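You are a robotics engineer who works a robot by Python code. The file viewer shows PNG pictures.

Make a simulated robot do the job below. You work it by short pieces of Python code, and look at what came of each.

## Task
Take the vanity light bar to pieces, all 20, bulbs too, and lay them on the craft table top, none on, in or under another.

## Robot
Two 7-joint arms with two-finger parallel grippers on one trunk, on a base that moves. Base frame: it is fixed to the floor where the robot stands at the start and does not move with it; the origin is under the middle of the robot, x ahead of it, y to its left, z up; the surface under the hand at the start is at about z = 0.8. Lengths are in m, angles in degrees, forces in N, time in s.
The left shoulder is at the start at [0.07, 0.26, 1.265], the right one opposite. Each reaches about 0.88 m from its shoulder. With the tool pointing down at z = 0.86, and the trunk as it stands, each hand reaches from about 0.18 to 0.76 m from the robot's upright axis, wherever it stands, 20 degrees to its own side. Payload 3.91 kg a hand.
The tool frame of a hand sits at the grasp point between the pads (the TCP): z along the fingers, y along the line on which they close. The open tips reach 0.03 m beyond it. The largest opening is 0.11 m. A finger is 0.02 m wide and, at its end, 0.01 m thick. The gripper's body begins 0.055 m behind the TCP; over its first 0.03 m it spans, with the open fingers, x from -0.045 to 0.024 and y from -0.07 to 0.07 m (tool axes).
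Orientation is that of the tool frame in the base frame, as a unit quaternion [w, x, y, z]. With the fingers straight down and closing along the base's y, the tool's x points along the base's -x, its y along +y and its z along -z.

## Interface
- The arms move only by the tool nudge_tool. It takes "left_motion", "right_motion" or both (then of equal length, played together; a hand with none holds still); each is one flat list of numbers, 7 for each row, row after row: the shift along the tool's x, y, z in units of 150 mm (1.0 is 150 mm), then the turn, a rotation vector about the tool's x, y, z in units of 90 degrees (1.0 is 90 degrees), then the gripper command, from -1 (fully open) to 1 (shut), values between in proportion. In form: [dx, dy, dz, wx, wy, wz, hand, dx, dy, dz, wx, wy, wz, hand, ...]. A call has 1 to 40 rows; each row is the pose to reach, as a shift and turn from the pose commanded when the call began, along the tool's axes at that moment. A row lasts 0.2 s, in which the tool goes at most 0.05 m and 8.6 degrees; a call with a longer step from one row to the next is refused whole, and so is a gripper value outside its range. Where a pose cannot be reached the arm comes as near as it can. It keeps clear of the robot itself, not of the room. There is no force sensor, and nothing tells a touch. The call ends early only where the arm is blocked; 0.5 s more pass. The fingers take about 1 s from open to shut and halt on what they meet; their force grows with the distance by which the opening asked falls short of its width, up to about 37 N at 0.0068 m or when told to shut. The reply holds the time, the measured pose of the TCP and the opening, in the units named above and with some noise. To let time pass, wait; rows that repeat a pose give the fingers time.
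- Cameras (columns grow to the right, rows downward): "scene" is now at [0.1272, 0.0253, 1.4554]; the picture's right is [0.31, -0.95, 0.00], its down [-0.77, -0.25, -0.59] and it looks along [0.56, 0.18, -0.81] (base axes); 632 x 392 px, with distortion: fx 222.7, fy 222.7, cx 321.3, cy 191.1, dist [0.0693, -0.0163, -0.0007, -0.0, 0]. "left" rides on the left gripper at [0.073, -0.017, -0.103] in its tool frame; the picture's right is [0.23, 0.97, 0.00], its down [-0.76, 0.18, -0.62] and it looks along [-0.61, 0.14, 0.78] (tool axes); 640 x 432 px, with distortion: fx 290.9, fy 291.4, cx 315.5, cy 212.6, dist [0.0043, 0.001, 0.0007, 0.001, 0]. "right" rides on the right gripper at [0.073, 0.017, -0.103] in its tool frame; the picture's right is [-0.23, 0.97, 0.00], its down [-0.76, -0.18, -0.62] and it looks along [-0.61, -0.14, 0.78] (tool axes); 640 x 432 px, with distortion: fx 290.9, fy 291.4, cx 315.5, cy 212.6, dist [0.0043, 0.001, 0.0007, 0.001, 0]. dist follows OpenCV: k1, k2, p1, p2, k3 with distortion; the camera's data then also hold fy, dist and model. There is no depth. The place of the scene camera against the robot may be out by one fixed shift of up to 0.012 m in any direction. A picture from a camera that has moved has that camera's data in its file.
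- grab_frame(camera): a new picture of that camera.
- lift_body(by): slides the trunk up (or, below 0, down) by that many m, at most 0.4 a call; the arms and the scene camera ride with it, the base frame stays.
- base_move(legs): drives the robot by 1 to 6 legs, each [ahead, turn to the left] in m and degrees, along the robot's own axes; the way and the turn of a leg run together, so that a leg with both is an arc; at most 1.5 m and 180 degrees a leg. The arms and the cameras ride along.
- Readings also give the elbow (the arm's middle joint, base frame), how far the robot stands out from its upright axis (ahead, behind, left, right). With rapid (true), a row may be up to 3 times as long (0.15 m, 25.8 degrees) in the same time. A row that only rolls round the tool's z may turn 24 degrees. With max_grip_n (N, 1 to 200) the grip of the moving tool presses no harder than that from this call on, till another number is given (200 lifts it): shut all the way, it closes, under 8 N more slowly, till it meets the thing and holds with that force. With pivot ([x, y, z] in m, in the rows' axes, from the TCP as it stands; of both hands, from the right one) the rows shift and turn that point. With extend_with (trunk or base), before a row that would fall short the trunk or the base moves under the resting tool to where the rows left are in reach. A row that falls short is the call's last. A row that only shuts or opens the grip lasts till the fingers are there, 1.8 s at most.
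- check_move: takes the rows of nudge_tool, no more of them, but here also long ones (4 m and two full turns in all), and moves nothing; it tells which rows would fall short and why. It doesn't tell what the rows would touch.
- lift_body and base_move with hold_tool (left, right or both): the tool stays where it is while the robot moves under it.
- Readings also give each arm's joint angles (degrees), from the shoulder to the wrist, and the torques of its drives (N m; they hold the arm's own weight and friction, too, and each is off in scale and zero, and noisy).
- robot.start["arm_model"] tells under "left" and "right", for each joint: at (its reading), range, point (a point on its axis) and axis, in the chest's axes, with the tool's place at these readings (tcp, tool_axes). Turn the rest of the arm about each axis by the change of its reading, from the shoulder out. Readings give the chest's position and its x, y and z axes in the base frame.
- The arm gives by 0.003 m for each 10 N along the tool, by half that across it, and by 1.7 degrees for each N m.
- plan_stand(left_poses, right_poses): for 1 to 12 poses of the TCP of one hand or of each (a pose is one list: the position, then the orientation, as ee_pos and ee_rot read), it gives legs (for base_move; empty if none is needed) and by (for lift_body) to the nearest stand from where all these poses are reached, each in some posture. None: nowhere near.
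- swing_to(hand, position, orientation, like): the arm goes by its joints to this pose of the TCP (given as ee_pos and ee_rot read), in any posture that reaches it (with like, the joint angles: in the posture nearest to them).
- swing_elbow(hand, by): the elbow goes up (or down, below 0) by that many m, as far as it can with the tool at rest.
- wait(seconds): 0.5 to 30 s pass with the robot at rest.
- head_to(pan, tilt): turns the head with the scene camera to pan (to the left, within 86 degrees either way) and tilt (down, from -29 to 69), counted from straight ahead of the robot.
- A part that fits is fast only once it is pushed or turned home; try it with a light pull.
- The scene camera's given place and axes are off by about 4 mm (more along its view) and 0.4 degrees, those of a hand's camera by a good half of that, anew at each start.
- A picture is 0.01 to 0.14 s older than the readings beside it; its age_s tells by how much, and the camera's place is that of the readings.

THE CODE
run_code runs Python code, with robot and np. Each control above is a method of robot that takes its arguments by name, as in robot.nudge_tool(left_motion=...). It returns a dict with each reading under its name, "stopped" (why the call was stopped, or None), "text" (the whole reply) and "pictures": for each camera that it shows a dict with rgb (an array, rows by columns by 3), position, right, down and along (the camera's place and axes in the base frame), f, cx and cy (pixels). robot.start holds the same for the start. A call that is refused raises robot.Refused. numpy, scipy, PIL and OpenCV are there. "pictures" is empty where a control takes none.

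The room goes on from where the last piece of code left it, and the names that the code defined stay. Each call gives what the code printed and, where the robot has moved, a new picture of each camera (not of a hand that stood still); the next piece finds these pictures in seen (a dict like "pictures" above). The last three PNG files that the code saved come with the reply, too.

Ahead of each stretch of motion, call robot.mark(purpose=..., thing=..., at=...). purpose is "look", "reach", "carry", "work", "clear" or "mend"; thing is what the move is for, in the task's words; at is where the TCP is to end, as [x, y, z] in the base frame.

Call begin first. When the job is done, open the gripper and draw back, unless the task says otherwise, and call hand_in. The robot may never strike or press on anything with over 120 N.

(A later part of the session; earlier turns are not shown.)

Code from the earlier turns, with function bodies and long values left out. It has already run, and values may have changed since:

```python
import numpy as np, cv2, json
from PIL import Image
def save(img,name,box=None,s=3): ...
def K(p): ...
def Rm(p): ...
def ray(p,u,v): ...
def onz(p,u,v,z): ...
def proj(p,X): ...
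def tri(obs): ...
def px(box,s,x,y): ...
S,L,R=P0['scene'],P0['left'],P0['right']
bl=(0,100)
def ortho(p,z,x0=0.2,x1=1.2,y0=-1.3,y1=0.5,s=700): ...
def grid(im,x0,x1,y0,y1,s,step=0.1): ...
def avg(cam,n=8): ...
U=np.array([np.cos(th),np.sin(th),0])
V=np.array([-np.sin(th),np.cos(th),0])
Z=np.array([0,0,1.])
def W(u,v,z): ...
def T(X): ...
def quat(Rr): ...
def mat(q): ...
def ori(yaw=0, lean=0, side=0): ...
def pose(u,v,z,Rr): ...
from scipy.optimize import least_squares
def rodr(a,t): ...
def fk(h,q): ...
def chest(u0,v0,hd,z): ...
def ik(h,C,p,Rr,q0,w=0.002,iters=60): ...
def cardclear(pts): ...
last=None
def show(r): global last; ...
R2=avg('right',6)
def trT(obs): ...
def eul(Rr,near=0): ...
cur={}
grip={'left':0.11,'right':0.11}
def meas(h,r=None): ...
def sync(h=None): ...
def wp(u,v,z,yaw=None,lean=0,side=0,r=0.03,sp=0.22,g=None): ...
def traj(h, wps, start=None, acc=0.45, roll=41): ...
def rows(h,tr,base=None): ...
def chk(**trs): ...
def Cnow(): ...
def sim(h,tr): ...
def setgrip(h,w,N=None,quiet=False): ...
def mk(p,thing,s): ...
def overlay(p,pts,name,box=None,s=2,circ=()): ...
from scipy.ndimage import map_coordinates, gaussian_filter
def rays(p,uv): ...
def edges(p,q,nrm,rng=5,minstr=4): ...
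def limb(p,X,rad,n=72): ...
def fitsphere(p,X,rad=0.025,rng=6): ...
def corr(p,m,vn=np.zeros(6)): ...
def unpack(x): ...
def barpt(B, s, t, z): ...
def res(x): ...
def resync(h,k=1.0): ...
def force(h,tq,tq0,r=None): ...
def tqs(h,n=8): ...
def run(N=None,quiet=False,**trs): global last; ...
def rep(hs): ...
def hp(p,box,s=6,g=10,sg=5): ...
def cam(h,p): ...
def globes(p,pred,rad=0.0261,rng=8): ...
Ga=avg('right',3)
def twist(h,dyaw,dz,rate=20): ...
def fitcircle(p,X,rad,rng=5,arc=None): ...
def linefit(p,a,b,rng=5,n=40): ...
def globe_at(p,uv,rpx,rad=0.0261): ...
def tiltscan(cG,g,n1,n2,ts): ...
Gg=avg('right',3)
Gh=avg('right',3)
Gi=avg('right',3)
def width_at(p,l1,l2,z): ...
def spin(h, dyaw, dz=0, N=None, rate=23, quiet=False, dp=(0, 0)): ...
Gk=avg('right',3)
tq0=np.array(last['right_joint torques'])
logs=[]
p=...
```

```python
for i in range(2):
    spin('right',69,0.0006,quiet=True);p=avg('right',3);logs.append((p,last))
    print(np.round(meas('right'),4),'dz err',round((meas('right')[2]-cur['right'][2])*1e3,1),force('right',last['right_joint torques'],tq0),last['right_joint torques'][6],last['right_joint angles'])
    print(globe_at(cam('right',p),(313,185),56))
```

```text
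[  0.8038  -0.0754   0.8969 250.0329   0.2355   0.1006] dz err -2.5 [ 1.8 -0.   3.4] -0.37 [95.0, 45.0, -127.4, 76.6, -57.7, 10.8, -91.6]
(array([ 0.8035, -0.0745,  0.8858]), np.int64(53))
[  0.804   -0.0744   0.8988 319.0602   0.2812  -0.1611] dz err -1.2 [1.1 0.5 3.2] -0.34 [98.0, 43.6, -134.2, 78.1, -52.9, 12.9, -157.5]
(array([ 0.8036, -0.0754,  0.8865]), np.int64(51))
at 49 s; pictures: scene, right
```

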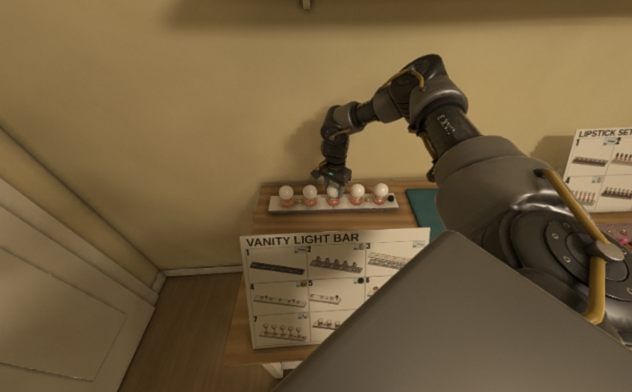

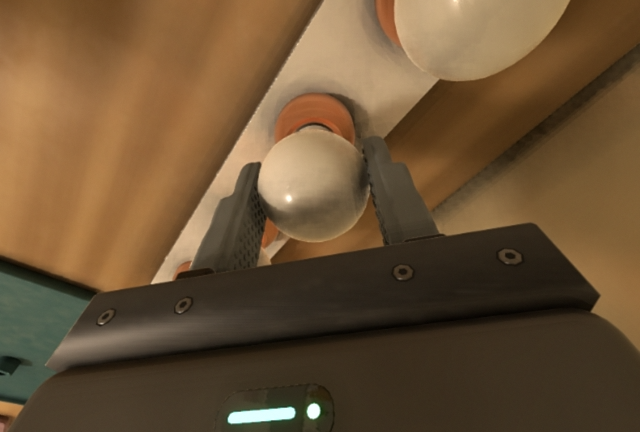

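```python
def cover_fit(p,B0,zc=0.8227,hw=0.0379,rng=5,srange=(-0.24,0.24),mask=None,free_z=True,show=None):
    # B0: u,v,yaw of the bar; fits u, yaw, z from the two long top edges
    pts=[];sg=[]
    for sgn in(-1,1):
        ss=np.linspace(*srange,160);X=np.array([barpt(B0,s,sgn*hw,zc) for s in ss]);c_=(X-p['position'])@p['along'];X=X[c_>0.05]
        q=proj(p,X);d=np.gradient(q,axis=0);d/=np.linalg.norm(d,axis=1)[:,None];n=np.c_[-d[:,1],d[:,0]]
        ok=(q[:,0]>5)&(q[:,0]<635)&(q[:,1]>5)&(q[:,1]<300-0.135*q[:,0]-12)
        e=edges(p,q[ok],n[ok],rng,5)
        if len(e): pts+=list(e);sg+=[sgn]*len(e)
    d=(Rm(p).T@rays(p,pts).T).T;sg=np.array(sg);o=p['position']
    def rs(x):
        X=o+d*((x[2]-o[2])/d[:,2])[:,None];u=X@U-x[0];v=X@V-B0[1];a=np.radians(x[1])
        return ((u*np.cos(a)+v*np.sin(a))-sg*hw)*1e3
    x=np.array([B0[0],B0[2],zc])
    for fs in(1.0,0.4,0.2): x=least_squares(rs,x,loss='cauchy',f_scale=fs,x_scale=[1e-3,1,1e-3]).x
    return x,[(np.abs(rs(x))[sg==k]<0.4).sum() for k in(-1,1)]
for nm,p in [('120',Gg),('220',Gh),('320',Gi),('320 free',Gk)]+[(str(a),l[0]) for a,l in zip((412,504,573,642),logs)]:
    c_=cam('right',p);g,_=globe_at(c_,(313,185),56);x,n=cover_fit(c_,[0.8042,-0.074,-0.8])
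    print(nm,x,n,'globe above cover %.4f'%(g[2]-x[2]))
save(np.hstack([l[0]['rgb'][85:160,265:365] for l in logs]),'a.png',None,3)
```

```text
120 [ 0.8061 -0.7536  0.8214] [np.int64(29), np.int64(39)] globe above cover 0.0606
220 [ 0.8053 -0.9478  0.8222] [np.int64(23), np.int64(104)] globe above cover 0.0597
320 [ 0.805  -0.9138  0.8212] [np.int64(32), np.int64(20)] globe above cover 0.0615
320 free [ 0.8044 -0.8324  0.8224] [np.int64(100), np.int64(23)] globe above cover 0.0600
412 [ 0.8043 -0.7901  0.829 ] [np.int64(5), np.int64(30)] globe above cover 0.0548
504 [ 0.8047 -0.8727  0.8216] [np.int64(31), np.int64(96)] globe above cover 0.0628
573 [0.8041 0.0132 0.8221] [np.int64(17), np.int64(31)] globe above cover 0.0637
642 [ 0.8046 -0.8285  0.8233] [np.int64(79), np.int64(22)] globe above cover 0.0632
at 49 s; pictures: a.png
```

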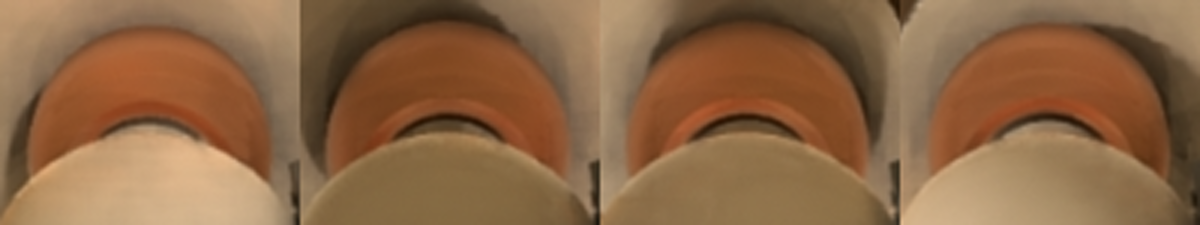

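```python
mk("work","bulb",[0.8035,-0.074,0.901])
setgrip('right',0.068,quiet=True)
spin('right',-322,-0.0015,quiet=True)
Gk2=avg('right',3);gs=globes(cam('right',Gk2),[(0.804,-0.0745+k*0.0897,0.881+(k==0)*0.005) for k in(-1,0,1)],rng=7)
setgrip('right',0,N=15)
tq0=np.array(last['right_joint torques'])
def stage(d,dz):
    spin('right',d,dz,quiet=True);p=avg('right',3);logs.append((p,last));F=force('right',last['right_joint torques'],tq0)
    print(np.round(meas('right'),4),'dz err',round((meas('right')[2]-cur['right'][2])*1e3,1),F,last['right_joint torques'][6]);return F
F=stage(92,0.0027)
```

```text
globe [ 0.8028 -0.1652  0.88  ] 46
globe [ 0.8043 -0.0758  0.8842] 59
globe [0.8057 0.0143 0.8797] 56
t54.3 right [ 0.8044 -0.0743  0.8989 -3.3365 -0.0144 -0.2287] err [ 0.9 -0.3  0.4 -0.3 -0.  -0.2] w 0.0505 elb [ 0.664 -0.253  1.224] 
    q [83.0, 48.7, -98.9, 72.8, -75.3, -0.3, 152.7] tq [14.19, 1.57, 6.87, 2.75, -0.07, -0.16, -0.29] cz 1.2639
[ 0.8038 -0.0746  0.9    88.7712 -0.1006 -0.2358] dz err -1.2 [-2.2  0.6  3.5] -0.33
at 56 s; pictures: scene, right
```

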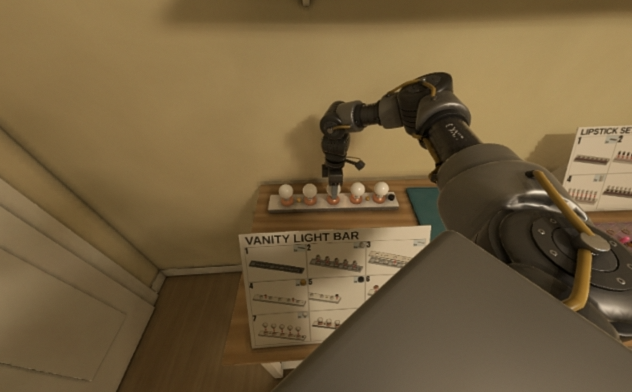

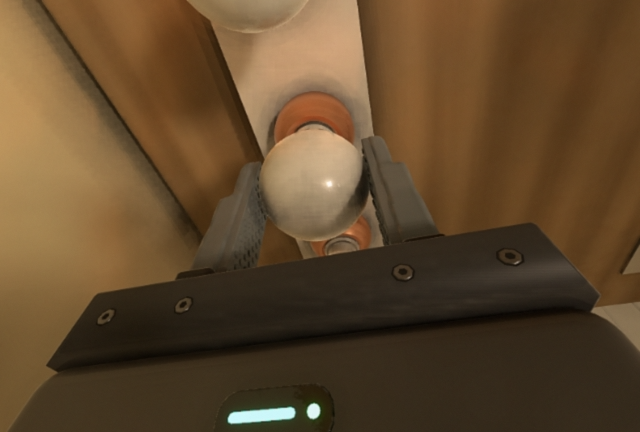

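```python
pa=logs[-1][0]
mk("work","bulb",[0.8035,-0.074,0.905])
run(right=traj('right',[wp(0.8035,-0.074,cur['right'][2]+0.004,sp=0.03)]));print(force('right',last['right_joint torques'],tq0))
pb=avg('right',3)
save(np.hstack([pa['rgb'][:280,170:470],pb['rgb'][:280,170:470]]),'a.png',None,2)
```

```text
t56.3 right [ 0.8047 -0.0736  0.905  88.8455 -0.0874 -0.0741] err [ 1.2  0.4 -0.2 -0.2 -0.1 -0.1] w 0.0507 elb [ 0.667 -0.243  1.262] 
    q [91.4, 47.4, -115.9, 75.8, -66.2, 6.7, 65.8] tq [16.01, -0.25, 7.21, 1.37, -0.21, 0.06, -0.37] cz 1.2671
[-0.3  0.1  4. ]
at 56 s; pictures: scene, right, a.png
```

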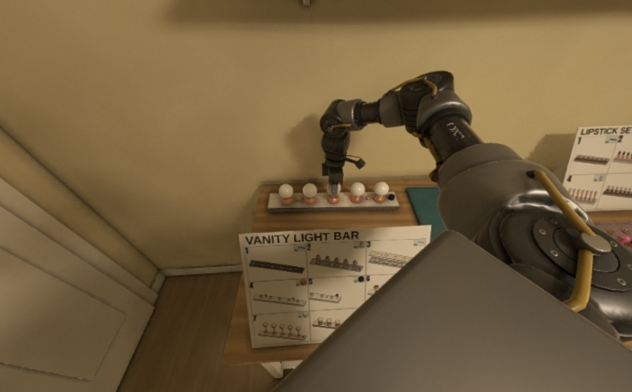

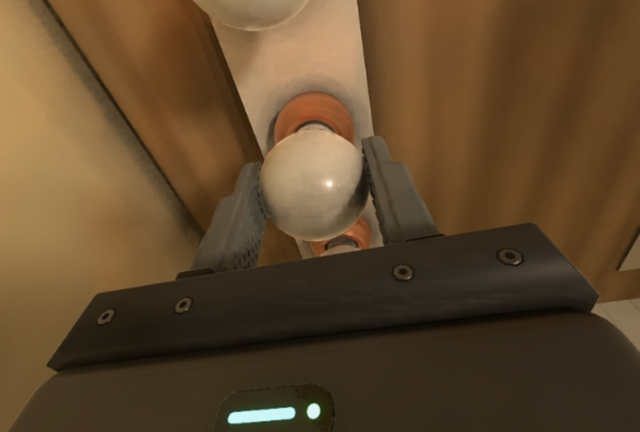

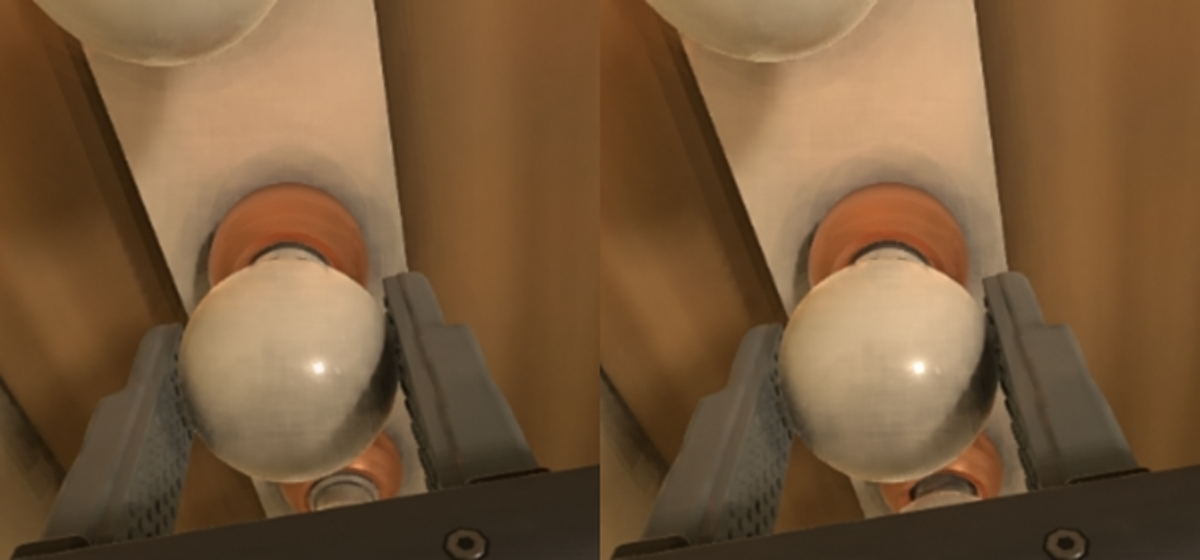

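```python
mk("work","bulb",[0.8035,-0.074,0.903])
run(right=traj('right',[wp(0.8035,-0.074,cur['right'][2]-0.004,sp=0.03)]),quiet=True)
for d in(92,69,69):
    F=stage(d,d/360*0.0025)
    if F[2]<1.5: break
```

```text
[  0.8042  -0.0754   0.9008 180.8034  -0.1254  -0.1027] dz err -1.0 [-1.   0.5  3.9] -0.42
[  0.8043  -0.0752   0.9011 249.7841   0.0739   0.0876] dz err -1.2 [ 1.2 -0.4  3.6] -0.4
[  0.8041  -0.0732   0.9023 319.0598   0.03    -0.1106] dz err -0.5 [1.6 0.6 2.6] -0.38
at 61 s; pictures: scene, right
```

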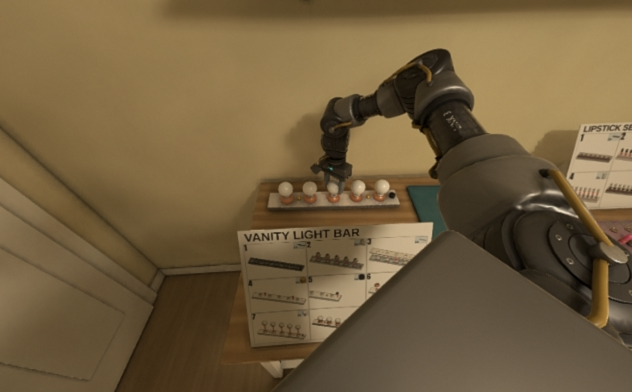

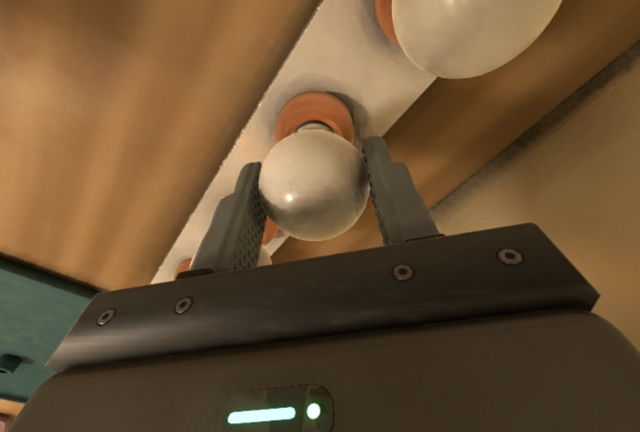

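```python
p=logs[-3][0];globes(cam('right',p),[(0.804,-0.0745+k*0.0897,0.881+(k==0)*0.006) for k in(-1,0,1)],rng=7)
for l in logs[-2:]+[logs[3]]:
    c_=cam('right',l[0]);g,_=globe_at(c_,(313,185),56);x,n=cover_fit(c_,[0.8042,-0.074,-0.8]);print(x,n,g,'above %.4f'%(g[2]-x[2]))
print(globe_at(cam('right',logs[-1][0]),(478,5),75),globe_at(cam('right',logs[3][0]),(482,6),75))
save(np.hstack([logs[i][0]['rgb'][85:160,265:365] for i in(1,5,3,7)]),'a.png',None,3)
print([l[1]['chest position'][2] for l in logs])
```

```text
globe [ 0.8028 -0.164   0.8793] 51
globe [ 0.8031 -0.074   0.8859] 47
globe [0.8053 0.0159 0.8797] 70
[ 0.8042 -0.8371  0.8212] [np.int64(24), np.int64(36)] [ 0.8038 -0.0753  0.887 ] above 0.0658
[ 0.8045 -0.7264  0.8223] [np.int64(73), np.int64(25)] [ 0.8043 -0.0756  0.8876] above 0.0653
[ 0.8046 -0.8285  0.8233] [np.int64(79), np.int64(22)] [ 0.8036 -0.0754  0.8865] above 0.0632
Traceback (most recent call last):
  File "code42", line 5, in <module>
    print(globe_at(cam('right',logs[-1][0]),(478,5),75),globe_at(cam('right',logs[3][0]),(482,6),75))
          ~~~~~~~~^^^^^^^^^^^^^^^^^^^^^^^^^^^^^^^^^^^^^
  File "code29", line 6, in globe_at
    f=fitsphere(p,X,rad,6 if i==0 else 3);X=p['position']+Rm(p).T@f[0]*rad/np.sin(f[1])
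                                                                  ~^^^
TypeError: 'NoneType' object is not subscriptable
at 61 s; pictures: none, as the robot has not moved
```

```python
pa=logs[-1][0]
mk("work","bulb",[0.8035,-0.074,0.906])
run(right=traj('right',[wp(0.8035,-0.074,cur['right'][2]+0.0035,sp=0.03)]));print(force('right',last['right_joint torques'],tq0))
pb=avg('right',3)
c_=cam('right',pb);g,_=globe_at(c_,(313,185),56);x,n=cover_fit(c_,[0.8042,-0.074,-0.8]);print(x,n,g,'above %.4f'%(g[2]-x[2]))
save(np.hstack([pa['rgb'][:280,170:570],pb['rgb'][:280,170:570]]),'a.png',None,1.6)
```

```text
t61.0 right [  0.8034  -0.0741   0.9045 318.8387  -0.0302   0.1105] err [-0.1 -0.1 -1.8 -0.2 -0.   0.1] w 0.0507 elb [ 0.667 -0.23   1.289] 
    q [100.1, 45.0, -131.7, 79.5, -56.9, 12.9, -158.3] tq [15.85, -1.47, 6.85, 0.84, -0.08, 0.08, -0.37] cz 1.2554
[0.2 0.5 3.8]
[ 0.8055 -0.9484  0.824 ] [np.int64(73), np.int64(28)] [ 0.8049 -0.0753  0.8899] above 0.0659
at 61 s; pictures: scene, a.png
```

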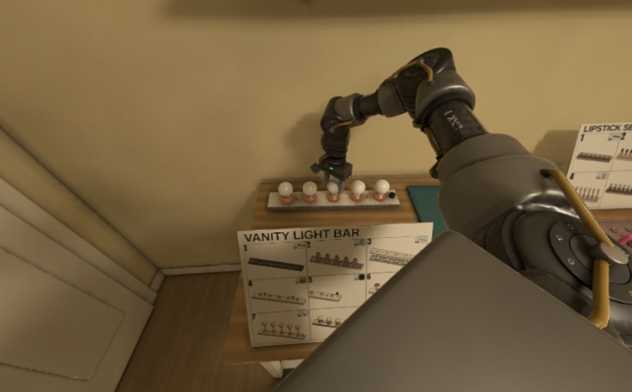

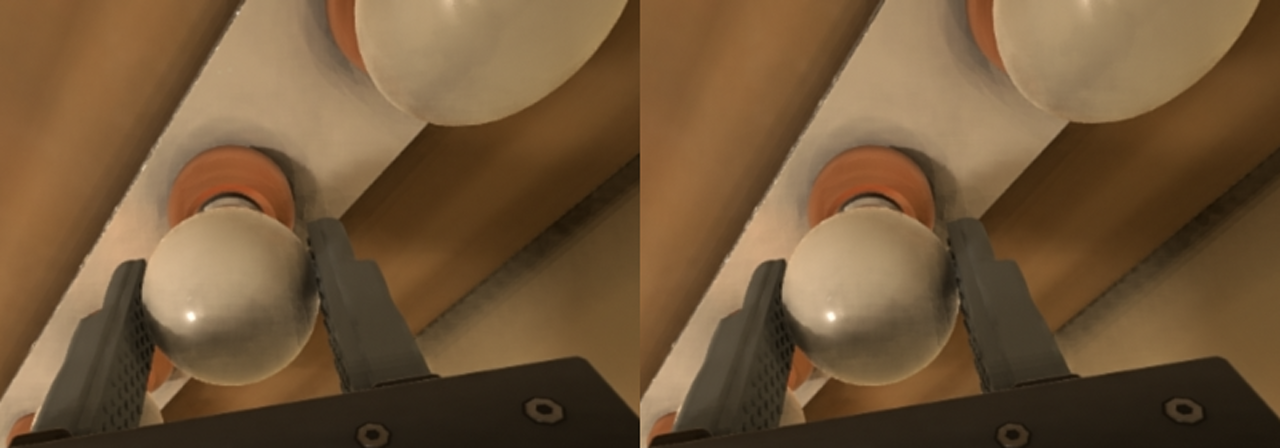

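```python
mk("work","bulb",[0.8035,-0.074,0.905])
run(right=traj('right',[wp(0.8035,-0.074,0.9015,sp=0.03)]),quiet=True)
setgrip('right',0.068,quiet=True)
spin('right',-322,-0.001,quiet=True)
Gk3=avg('right',3);gs=globes(cam('right',Gk3),[(0.804,-0.0745+k*0.0897,0.881+(k==0)*0.0065) for k in(-1,0,1)],rng=7)
setgrip('right',0,N=15)
tq0=np.array(last['right_joint torques'])
for i,d in enumerate((138,92,92)):
    F=stage(d,d/360*0.0025+(0.0025 if i==0 else 0))
    c_=cam('right',logs[-1][0]);g,_=globe_at(c_,(313,185),56);print('   ',g)
    if F[2]<1.8: break
```

```text
globe [ 0.8025 -0.1658  0.8804] 42
globe [ 0.8038 -0.076   0.887 ] 58
globe [0.8051 0.0139 0.8802] 59
t67.5 right [ 0.804  -0.0748  0.8987 -3.2222 -0.0147 -0.2287] err [ 0.5 -0.8 -1.8 -0.2 -0.  -0.2] w 0.0508 elb [ 0.663 -0.252  1.231] 
    q [85.0, 48.7, -102.0, 73.8, -74.1, 1.1, 153.8] tq [14.65, 1.09, 6.73, 1.86, -0.06, 0.03, -0.37] cz 1.2616
[  0.8026  -0.0742   0.9046 134.9979  -0.0755  -0.1434] dz err 0.6 [-0.4  0.6  0.1] -0.3
    [ 0.802  -0.0723  0.8901]
at 69 s; pictures: scene, right
```

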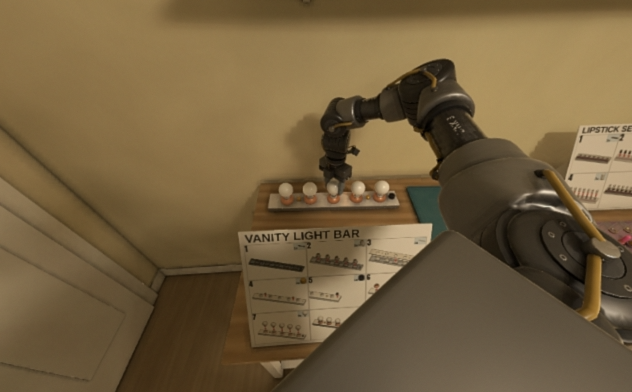

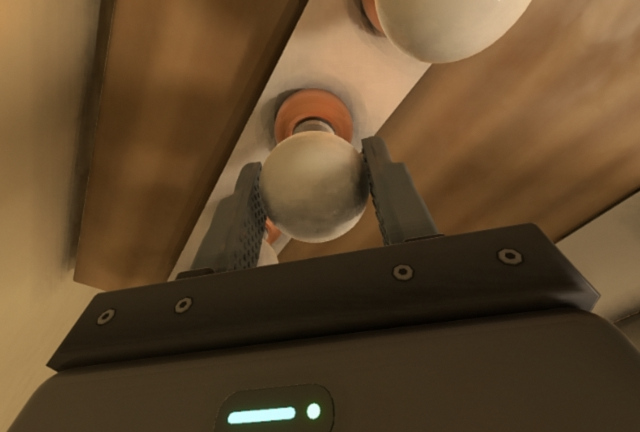

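```python
mk("carry","bulb",[0.8035,-0.074,0.96])
run(right=traj('right',[wp(0.8035,-0.074,0.92,sp=0.04,r=0.01),wp(0.8035,-0.074,0.96,sp=0.12)]));print(force('right',last['right_joint torques'],tq0))
Sf=avg('scene',12);Gl=avg('right',4)
save(Sf['rgb'],'a.png',(300,150,375,215),14)
save(Gl['rgb'],'b.png',(220,20,420,250),4)
```

```text
t71.2 right [  0.8038  -0.0744   0.9589 134.7451   0.0684  -0.2189] err [ 0.3 -0.4 -1.1 -0.3  0.1 -0.2] w 0.0507 elb [ 0.664 -0.251  1.31 ] 
    q [102.5, 47.7, -123.6, 81.2, -66.9, 11.8, 23.6] tq [13.89, -2.75, 6.78, 0.55, -0.15, -0.04, -0.31] cz 1.2642
[ 0.6  0.6 -0.7]
at 71 s; pictures: scene, right, a.png, b.png
```

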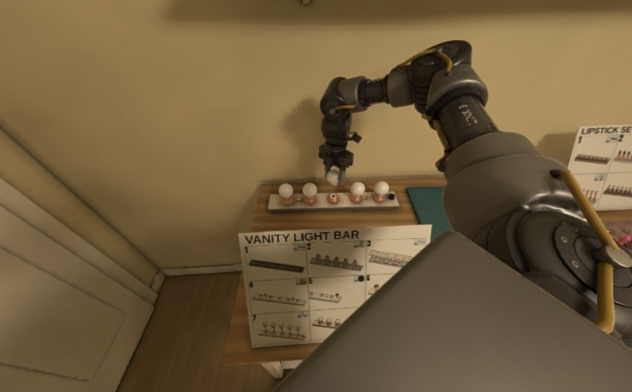

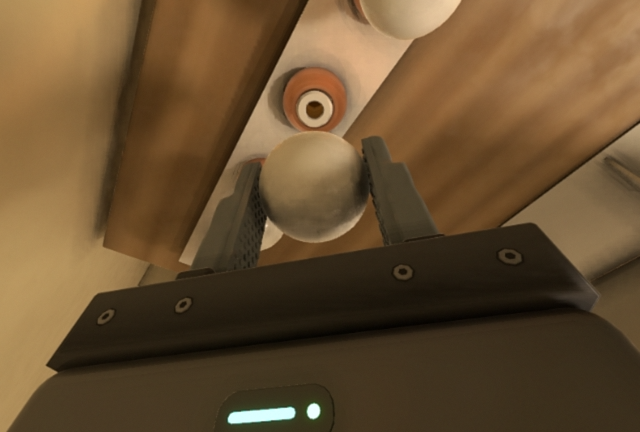

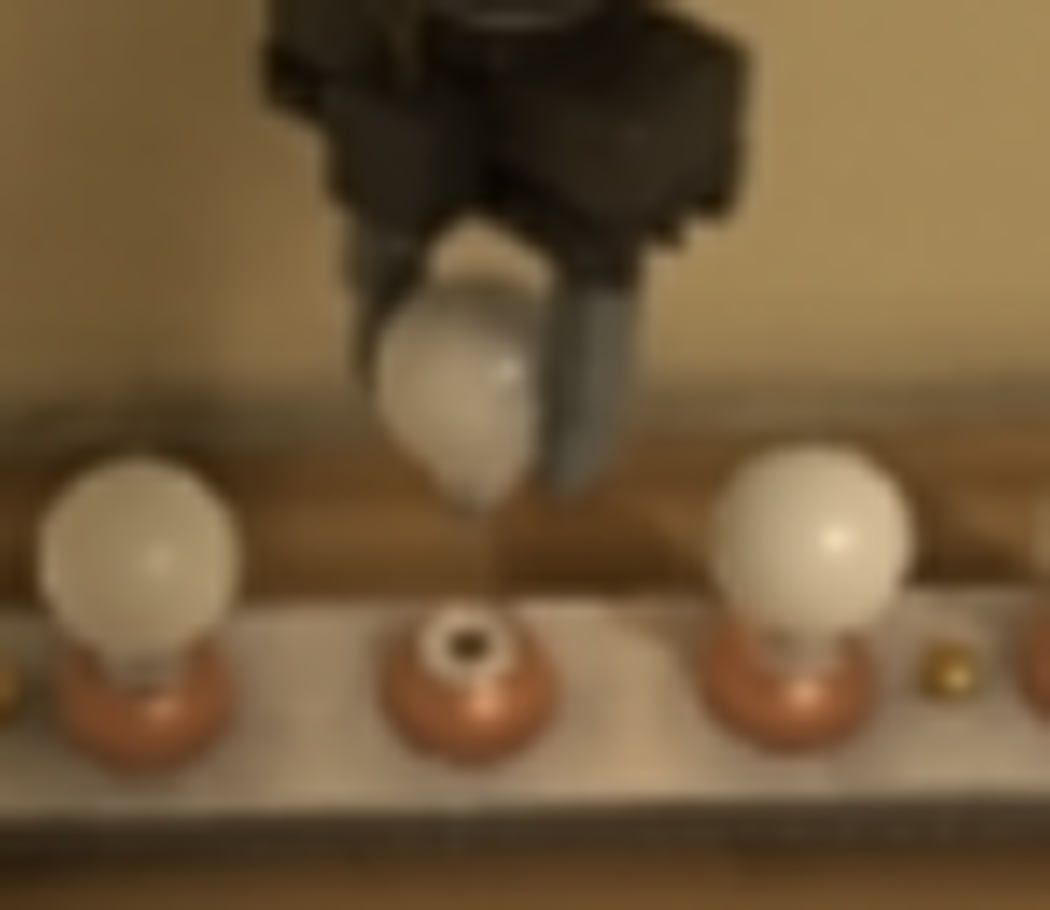

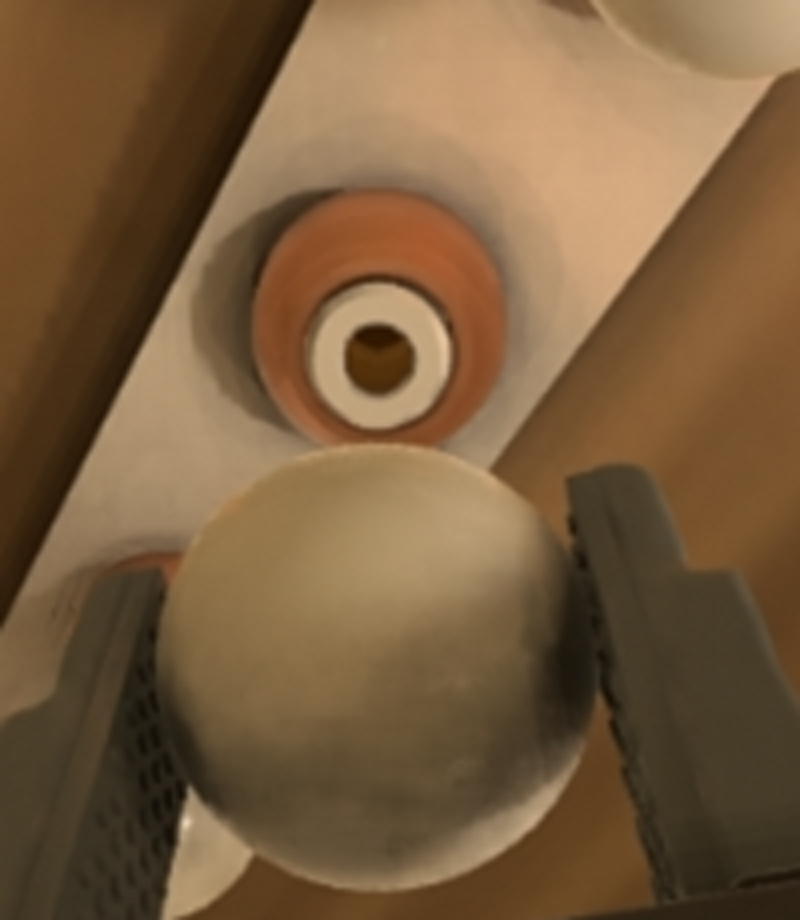

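```python
def orthoT(p,z,u0,u1,v0,v1,s=2000):
    us=np.arange(u1,u0,-1/s);vs=np.arange(v1,v0,-1/s);A,Bv=np.meshgrid(us,vs,indexing='ij')
    P=A.ravel()[:,None]*U+Bv.ravel()[:,None]*V+z*Z
    c=(P-p['position'])@Rm(p).T;xn=c[:,0]/c[:,2];yn=c[:,1]/c[:,2];r2=xn**2+yn**2;k1,k2,p1,p2,k3=p['dist'];f=1+k1*r2+k2*r2**2
    u=(xn*f+2*p1*xn*yn+p2*(r2+2*xn**2))*p['f']+p['cx'];v=(yn*f+p1*(r2+2*yn**2)+2*p2*xn*yn)*p['fy']+p['cy'];u[(c[:,2]<0.02)|(r2>3.5)]=-10
    return cv2.remap(p['rgb'],u.reshape(A.shape).astype('f'),v.reshape(A.shape).astype('f'),cv2.INTER_CUBIC)
def gridT(im,u0,u1,v0,v1,s,step=0.05):
    im=im.copy()
    for x in np.arange(np.ceil(u0/step)*step,u1,step):
        r=int(round((u1-x)*s));cv2.putText(im,'%.2f'%x,(2,r+4),0,0.4,(0,255,255),1)
        for y in np.arange(np.ceil(v0/step)*step,v1,step): cv2.drawMarker(im,(int(round((v1-y)*s)),r),(0,255,255),cv2.MARKER_CROSS,6,1)
    for y in np.arange(np.ceil(v0/step)*step,v1,step): cv2.putText(im,'%.2f'%y,(int(round((v1-y)*s))-15,12),0,0.4,(0,255,255),1)
    return im
cl=cam('right',Gl);cprev=cam('right',logs[-1][0])
print('table corner',trT([(cam('left',L),*px(bl,4,1212,540)),(cl,104,246),(cprev,74,281)]))
# wood grain profile across u, from views on either side
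for pa,pb,nm in((R2,logs[1][0],'R2/180'),(Gk2,logs[1][0],'0/180'),(R2,Gl,'R2/135')):
    sc_=[]
    zs=np.arange(0.788,0.812,0.001)
    for z in zs:
        pr=[]
        for p in(pa,pb):
            im=orthoT(cam('right',p),z,0.655,0.725,-0.0,0.05,2000).astype('f').mean(2).mean(1);im=np.log(im+1);pr.append(gaussian_filter(im,2)-gaussian_filter(im,25))
        sc_.append(np.corrcoef(*pr)[0,1])
    print(nm,zs[np.argmax(sc_)],np.round(max(sc_),3))
def inhand(h,X,r=None):
    r=r or last;return mat(r[h+'_ee_rot']).T@(W(*X)-np.array(r[h+'_ee_pos']))
g,_=globe_at(cl,(313,185),56);print('globe in tool',inhand('right',g))
o,d=ray(cl,*px((220,20),4,380,356))
for z in(0.835,0.84,0.845): X=o+d*(z-o[2])/d[2];print(z,T(X),'dia',145/4/291*((X-o)@cl['along'])/1.07)
Image.fromarray(gridT(orthoT(cl,0.8,0.45,0.95,-0.4,0.3,1500),0.45,0.95,-0.4,0.3,1500)).save('a.png')
```

```text
table corner (array([0.9362, 0.2319, 0.7976]), array([-0.1, -0.3,  0.1,  0.5, -0.8, -0.4]))
R2/180 0.812 -0.18
numpy/lib/_function_base_impl.py:3065: RuntimeWarning: invalid value encountered in divide
  c /= stddev[:, None]
numpy/lib/_function_base_impl.py:3066: RuntimeWarning: invalid value encountered in divide
  c /= stddev[None, :]
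0/180 0.788 nan
R2/135 0.812 0.552
globe in tool [-0.0013 -0.001   0.0129]
0.835 [ 0.8034 -0.0716  0.835 ] dia 0.026313561488722124
0.84 [ 0.8043 -0.0731  0.84  ] dia 0.025733630090171867
0.845 [ 0.8052 -0.0746  0.845 ] dia 0.025153698691621606
at 71 s; pictures: a.png
```

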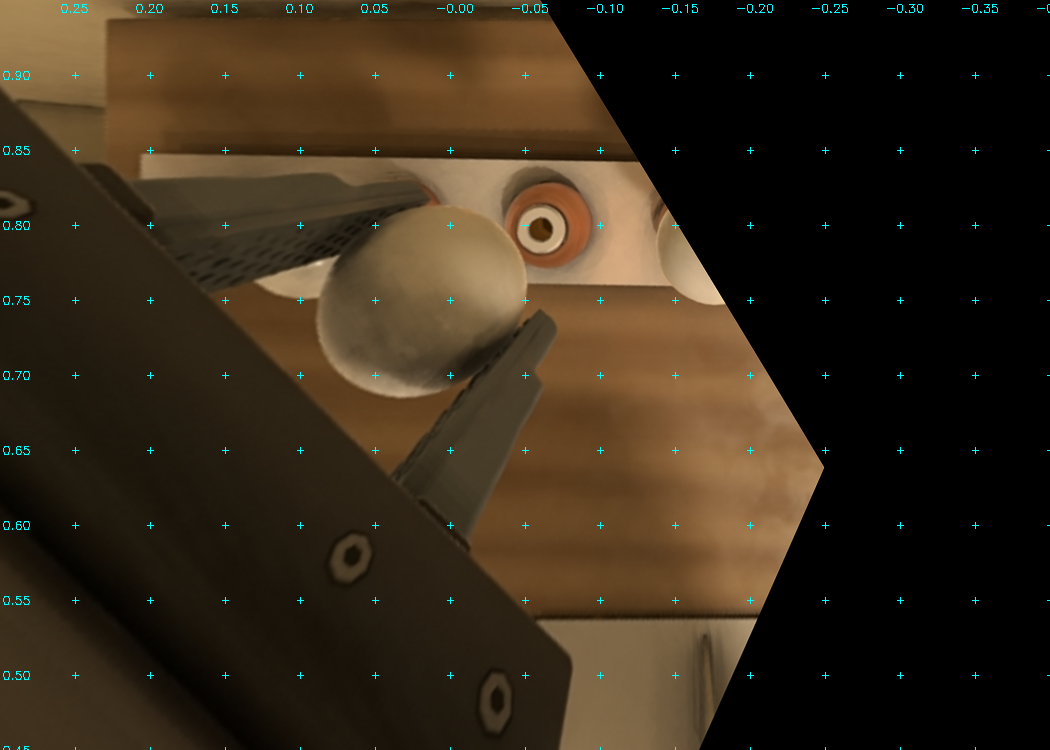

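```python
ZT=0.799
def lay_paths(v,d=0.0132,ug=0.605,start=None):
    ln=30;o=np.array([d*np.sin(np.radians(ln)),0,d*np.cos(np.radians(ln))])
    def G(du,z,**k): return wp(ug+du+o[0],v,z+o[2],180,ln,**k)
    s=cur['right'] if start is None else start
    t1=traj('right',[wp(0.70,v,0.955,(s[3]+180*2)/3,12,r=0.06),G(-0.030,0.895,r=0.03),G(-0.034,0.858,sp=0.12)],start=s)
    t2=traj('right',[G(-0.033,0.8485,r=0.006,sp=0.05),G(-0.019,0.8425,r=0.007,sp=0.05),G(-0.0065,0.833,r=0.006,sp=0.04),G(0,ZT+0.0262,sp=0.02)],start=t1[-1][:6])
    return t1,t2
t1,t2=lay_paths(-0.074);sim('right',t1+t2);chk(right=t1+t2)
mk("carry","bulb",t2[-1])
run(right=t1)
Gm=avg('right',3)
print(inhand('right',globe_at(cam('right',Gm),(313,185),56)[0]))
```

```text
right sim: err 0.0001 card 0.120 minelbow 82 q [  86.   46. -127.   93.  -55.   25.  -10.] elbow [ 0.665 -0.241  1.228]
19 rows: every row is in reach
t73.8 right [  0.5779  -0.0732   0.8695 179.7517  30.0325   0.085 ] err [ 0.3  0.8  0.1 -0.2  0.   0.1] w 0.0507 elb [ 0.662 -0.268  1.236] 
    q [89.1, 50.8, -122.9, 104.9, -59.1, 21.2, -3.3] tq [12.21, 1.1, 6.25, 3.87, -0.08, 0.44, -0.28] cz 1.2591
[-0.0014  0.0014  0.0139]
at 74 s; pictures: scene, right
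```

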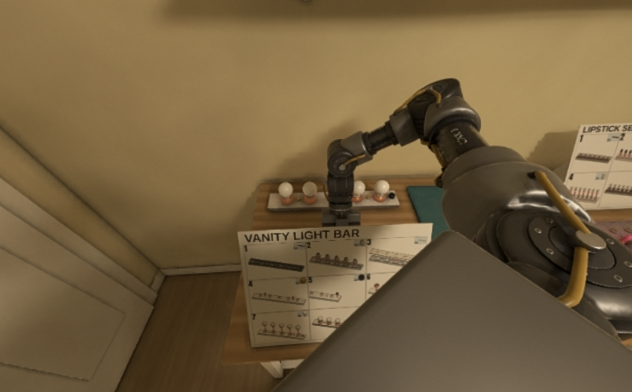

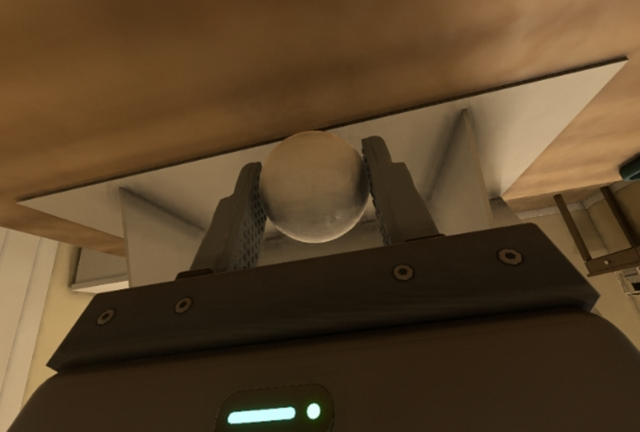

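```python
c_=cam('right',Gm)
print([T(onz(c_,x,y,0.802)) for x,y in((18,202),(200,159),(450,101),(627,60))],[T(onz(c_,x,y,0.799)) for x,y in((450,97),(200,156))])
tq0=np.array(last['right_joint torques'])
run(right=t2,N=6);print(force('right',last['right_joint torques'],tq0))
Gn=avg('right',3);g=globe_at(cam('right',Gn),(313,185),56)[0];print(g,inhand('right',g))
```

```text
[array([0.534 , 0.1641, 0.802 ]), array([0.5361, 0.0078, 0.802 ]), array([ 0.5371, -0.159 ,  0.802 ]), array([ 0.5375, -0.2527,  0.802 ])] [array([ 0.537 , -0.1599,  0.799 ]), array([0.5354, 0.0083, 0.799 ])]
t75.7 right [  0.6122  -0.073    0.8374 179.7796  29.802   -0.0193] err [ 0.6  1.   0.8 -0.2 -0.2 -0. ] w 0.0511 elb [ 0.663 -0.246  1.221] 
    q [85.7, 47.4, -124.3, 93.3, -58.0, 24.5, -10.6] tq [12.29, 0.96, 5.9, 2.59, -0.2, 0.43, -0.36] cz 1.2591
[ 1.2 -0.6  0.3]
[ 0.6047 -0.0728  0.8258] [-0.0007 -0.0002  0.0138]
at 76 s; pictures: scene, right
```

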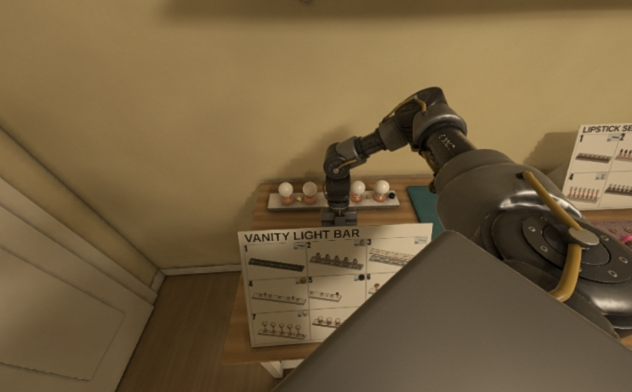

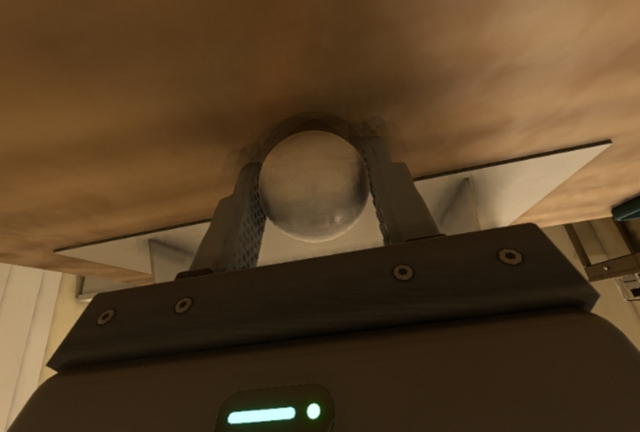

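```python
mk("clear","bulb",[0.66,-0.074,0.93])
setgrip('right',0.068)
Go=avg('right',3);g=globe_at(cam('right',Go),(313,185),56);print(g)
```

```text
t76.5 right [  0.6124  -0.073    0.8372 179.7796  29.802   -0.0193] err [ 0.8  1.   0.6 -0.2 -0.2 -0. ] w 0.0681 elb [ 0.663 -0.246  1.221] 
    q [85.7, 47.3, -124.3, 93.2, -58.0, 24.5, -10.7] tq [12.76, 1.64, 6.11, 3.15, -0.33, 0.47, -0.3] cz 1.2591
(array([ 0.6043, -0.0809,  0.8249]), np.int64(49))
at 77 s; pictures: scene, right
```

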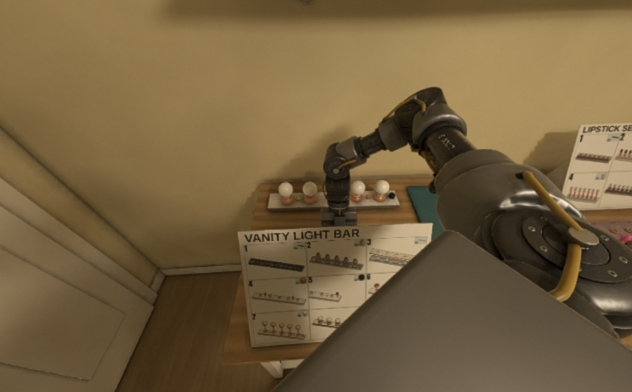

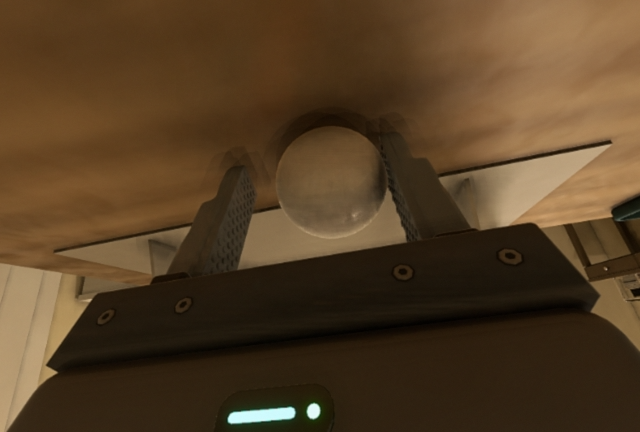

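```python
r=robot.wait(seconds=1.0);last=r
Go2=avg('right',3);g=globe_at(cam('right',Go2),(330,182),56);print(g,inhand('right',g[0]))
save(np.hstack([Go['rgb'][90:270,210:450],Go2['rgb'][90:270,210:450]]),'a.png',None,2.6)
```

```text
(array([ 0.6043, -0.0808,  0.8248]), np.int64(48)) [-0.0009  0.0079  0.0148]
at 78 s; pictures: scene, a.png
```

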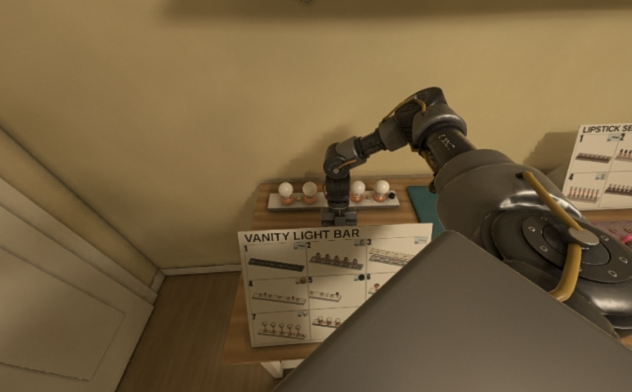

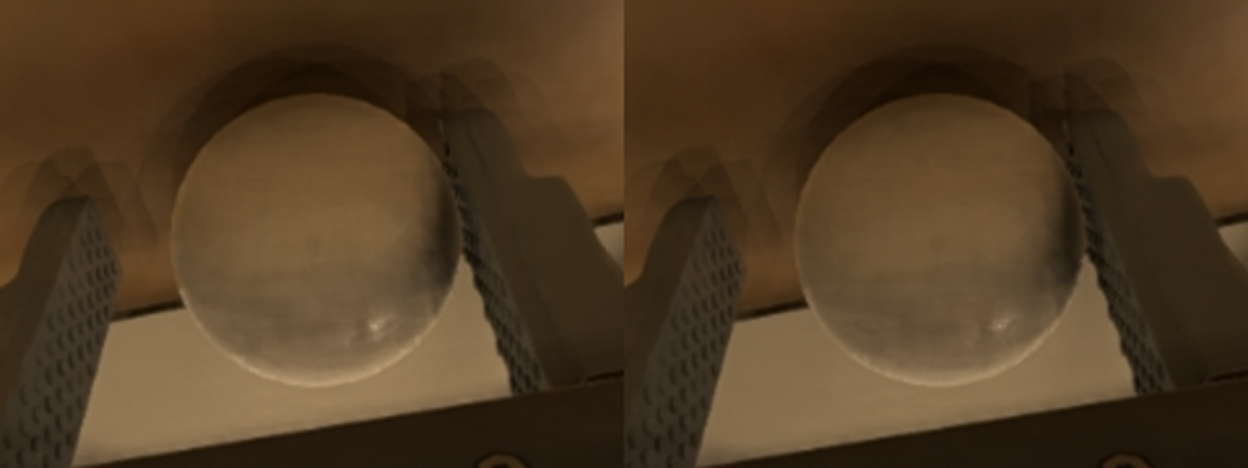

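```python
BAR=np.array([0.8040,-0.0752,-0.82])
def bp(s,t=0,z=0): return T(barpt(BAR,s,t,z))
PITCH=0.0897
c0=cur['right'].copy()
mk("clear","bulb",[0.65,-0.078,0.91])
t=traj('right',[wp(c0[0]+0.004,c0[1]-0.005,c0[2]+0.007,180,30,r=0.004,sp=0.04),wp(c0[0]+0.035,c0[1]-0.006,c0[2]+0.075,178,22,sp=0.15)])
run(right=t)
Gp=avg('right',3);c_=cam('right',Gp);globes(c_,[(0.6043,-0.0809,0.8249)],rng=12)
```

```text
t79.1 right [  0.6453  -0.081    0.9124 177.7285  21.8559   0.0355] err [-1.3 -1.   0.8 -0.3 -0.1  0. ] w 0.0681 elb [ 0.659 -0.281  1.276] 
    q [96.6, 52.8, -121.9, 101.0, -65.5, 20.8, -6.6] tq [12.14, -1.28, 6.87, 2.27, -0.25, 0.48, -0.33] cz 1.2591
globe [ 0.6044 -0.0816  0.8254] 72
at 79 s; pictures: scene, right
```

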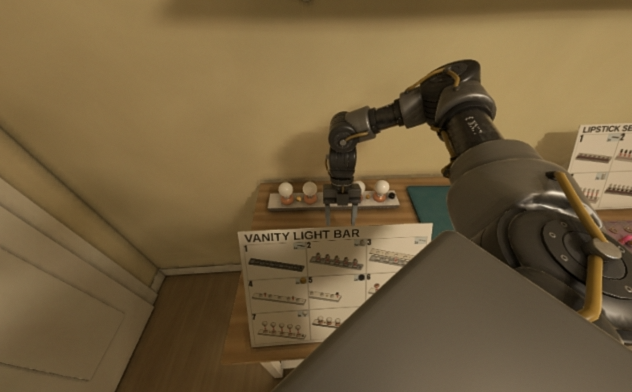

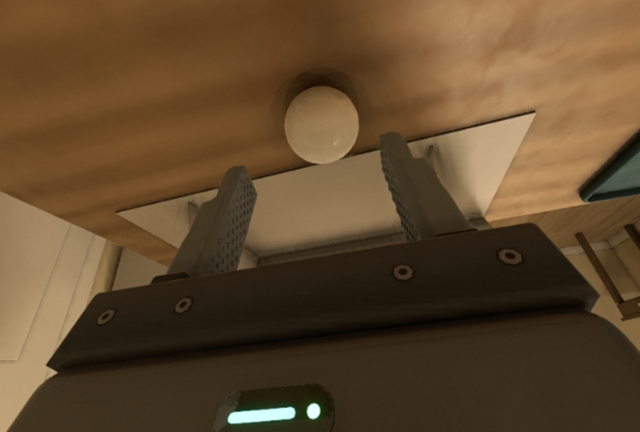

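```python
def reach_bulb(k,pre=()):
    X=bp(k*PITCH);mk("reach","bulb",[X[0],X[1],0.893])
    t=traj('right',list(pre)+[wp(X[0]-0.05,X[1],0.968,115,4,r=0.04),wp(X[0],X[1],0.962,95,0,r=0.025),wp(X[0],X[1],0.8935,90,0,sp=0.13)])
    run(right=t)
    p=avg('right',3);c_=cam('right',p);g,n=globe_at(c_,(313,185),56);print('globe',g,n,'in hand',inhand('right',g)*1e3);return g,p
g,p=reach_bulb(-1)
print([l for l in last['text'].split('\n') if 'allow' in l])
def rollrows(h,steps):
    # steps: list of (dyaw,dz,width) relative to the start; explicit unwrapped roll
    o=[]
    for dy,dz,w in steps: o+=[0,0,-dz/0.15,0,0,-dy/90,float(np.clip(1-2*w/0.11,-1,1))]
    return [float(x) for x in o]
def ramp(d,rate=23.5):
    k=int(np.ceil(abs(d)/rate+0.8));w=np.ones(k);w[0]=w[-1]=0.6
    return np.cumsum(w)/w.sum()
print(robot.check_move(right_motion=rollrows('right',[(215*x,0,0.068) for x in ramp(215)]))['text'])
```

```text
t82.9 right [ 0.8034 -0.1646  0.8931 89.8278 -0.3376 -0.1321] err [ 0.7  0.3 -0.4 -0.2 -0.3 -0.1] w 0.0681 elb [ 0.652 -0.313  1.256] 
    q [92.9, 58.6, -118.2, 80.2, -65.1, 5.5, 57.7] tq [12.14, -0.56, 6.74, 1.7, -0.04, -0.11, -0.31] cz 1.2588
globe [ 0.8038 -0.1646  0.879 ] 52 in hand [-0.153  -0.3684 14.1376]
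["right joints allow a turn about the tool's z of: [120.0, -240.0]"]
every row is in reach
at 83 s; pictures: scene, right
```

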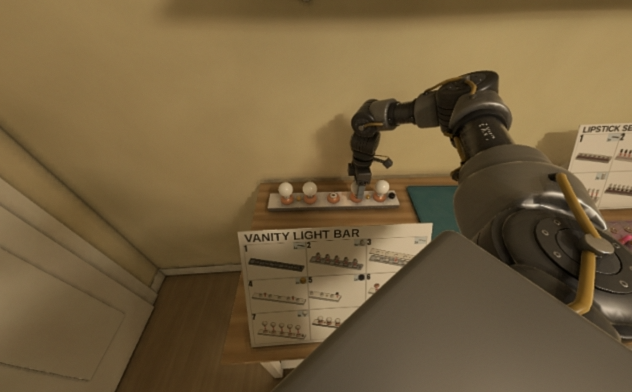

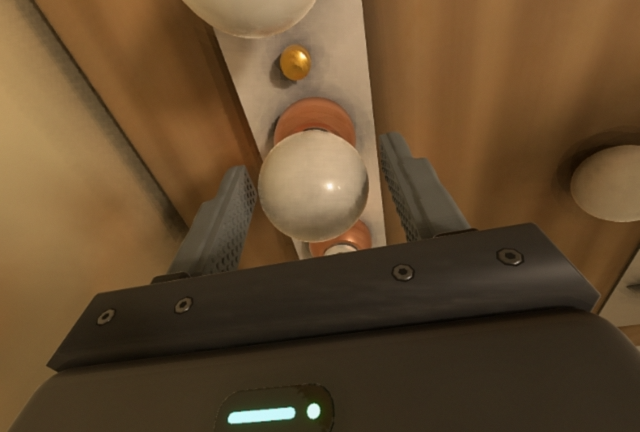

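```python
import re
def allowed(h):
    m_=re.search(h+r" joints allow a turn about the tool's z of: \[([-\d.]+), ([-\d.]+)\]",last['text']);a,b_=float(m_.group(1)),float(m_.group(2))
    return cur[h][3]-max(a,b_),cur[h][3]-min(a,b_)
def rollcall(h,steps,N=None):
    global last
    a={h+'_motion':rollrows(h,steps)}
    if N: a['max_grip_n']=N
    r=robot.nudge_tool(**a);last=r
    cur[h]=cur[h]+np.array([0,0,steps[-1][1],steps[-1][0],0,0]);grip[h]=steps[-1][2]
    odd=[l for l in r['text'].split('\n') if not l.startswith(('time_s','left_','right_','trunk travel','robot x','stands out','chest ','head pan','left joints','right joints'))]
    if odd or r['stopped'] or abs(meas(h)[3]-cur[h][3])>3: print('ODD',odd,r['stopped']);rep([h]);raise RuntimeError('roll stopped')
    return r
def stroke(h,d,pitch,wopen=None,back=0,N=15,extra=0,close=True):
    dz=d/360*pitch+extra
    st_=([(0,0,0)] if close and grip[h]>0 else [])+[(d*x,dz*x,0) for x in ramp(d)]
    if wopen:
        st_+=[(d,dz,wopen)]
        if back: st_+=[(d-back*x,dz,wopen) for x in ramp(back)]
    return rollcall(h,st_,N)
def unscrew(h,total,pitch,wopen,N,lo,hi,extra=0.001):
    left=total
    while True:
        room=hi-cur[h][3]
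        if left<=room+1e-6:
            stroke(h,left,pitch,N=N,extra=extra);break
        left-=room;back=hi-lo
        stroke(h,room,pitch,wopen,back,N)
        print('  t',last['time_s'],'left',left,np.round(meas(h),4),'j7',last[h+'_joint angles'][6])
    rep([h])
lo,hi=allowed('right');print(lo,hi)
mk("work","bulb",[cur['right'][0],cur['right'][1],0.902])
unscrew('right',1125,0.0025,0.066,15,lo+15,hi-20)
pa=avg('right',3);tq0=np.array(last['right_joint torques'])
mk("carry","bulb",[0.612,-0.175,0.837])
run(right=traj('right',[wp(*cur['right'][:2],cur['right'][2]+0.006,sp=0.04)]));print(force('right',last['right_joint torques'],tq0))
pb=avg('right',3)
save(np.hstack([pa['rgb'][:280,170:470],pb['rgb'][:280,170:470]]),'a.png',None,2)
```

```text
-30.0 330.0
  t 90.3 left 905.0 [  0.8026  -0.1657   0.895  -15.261   -0.      -0.    ] j7 157.1
  t 98.4 left 580.0 [  0.8007  -0.1643   0.8993 -15.1465   0.3436   0.0138] j7 157.5
  t 106.7 left 255.0 [  0.8027  -0.1649   0.9004 -15.3754   0.1193  -0.1097] j7 157.7
t110.8 right [  0.804   -0.1652   0.9025 239.9021  -0.      -0.    ] err [ 1.3 -0.3  0.2 -0.1 -0.  -0. ] w 0.0509 elb [ 0.648 -0.313  1.272] 
    q [97.3, 57.9, -124.1, 81.4, -62.9, 8.0, -90.8] tq [12.05, -1.92, 6.4, 1.18, -0.02, 0.01, -0.3] cz 1.2594
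t111.6 right [  0.8026  -0.164    0.9078 239.9021  -0.      -0.    ] err [-0.1  0.9 -0.5 -0.1 -0.  -0. ] w 0.0509 elb [ 0.651 -0.316  1.275] 
    q [98.0, 58.1, -124.0, 81.8, -63.6, 8.0, -90.7] tq [12.59, -1.27, 6.75, 1.05, -0.18, 0.08, -0.36] cz 1.2594
[-0.5 -0.6  2. ]
at 112 s; pictures: scene, right, a.png
```

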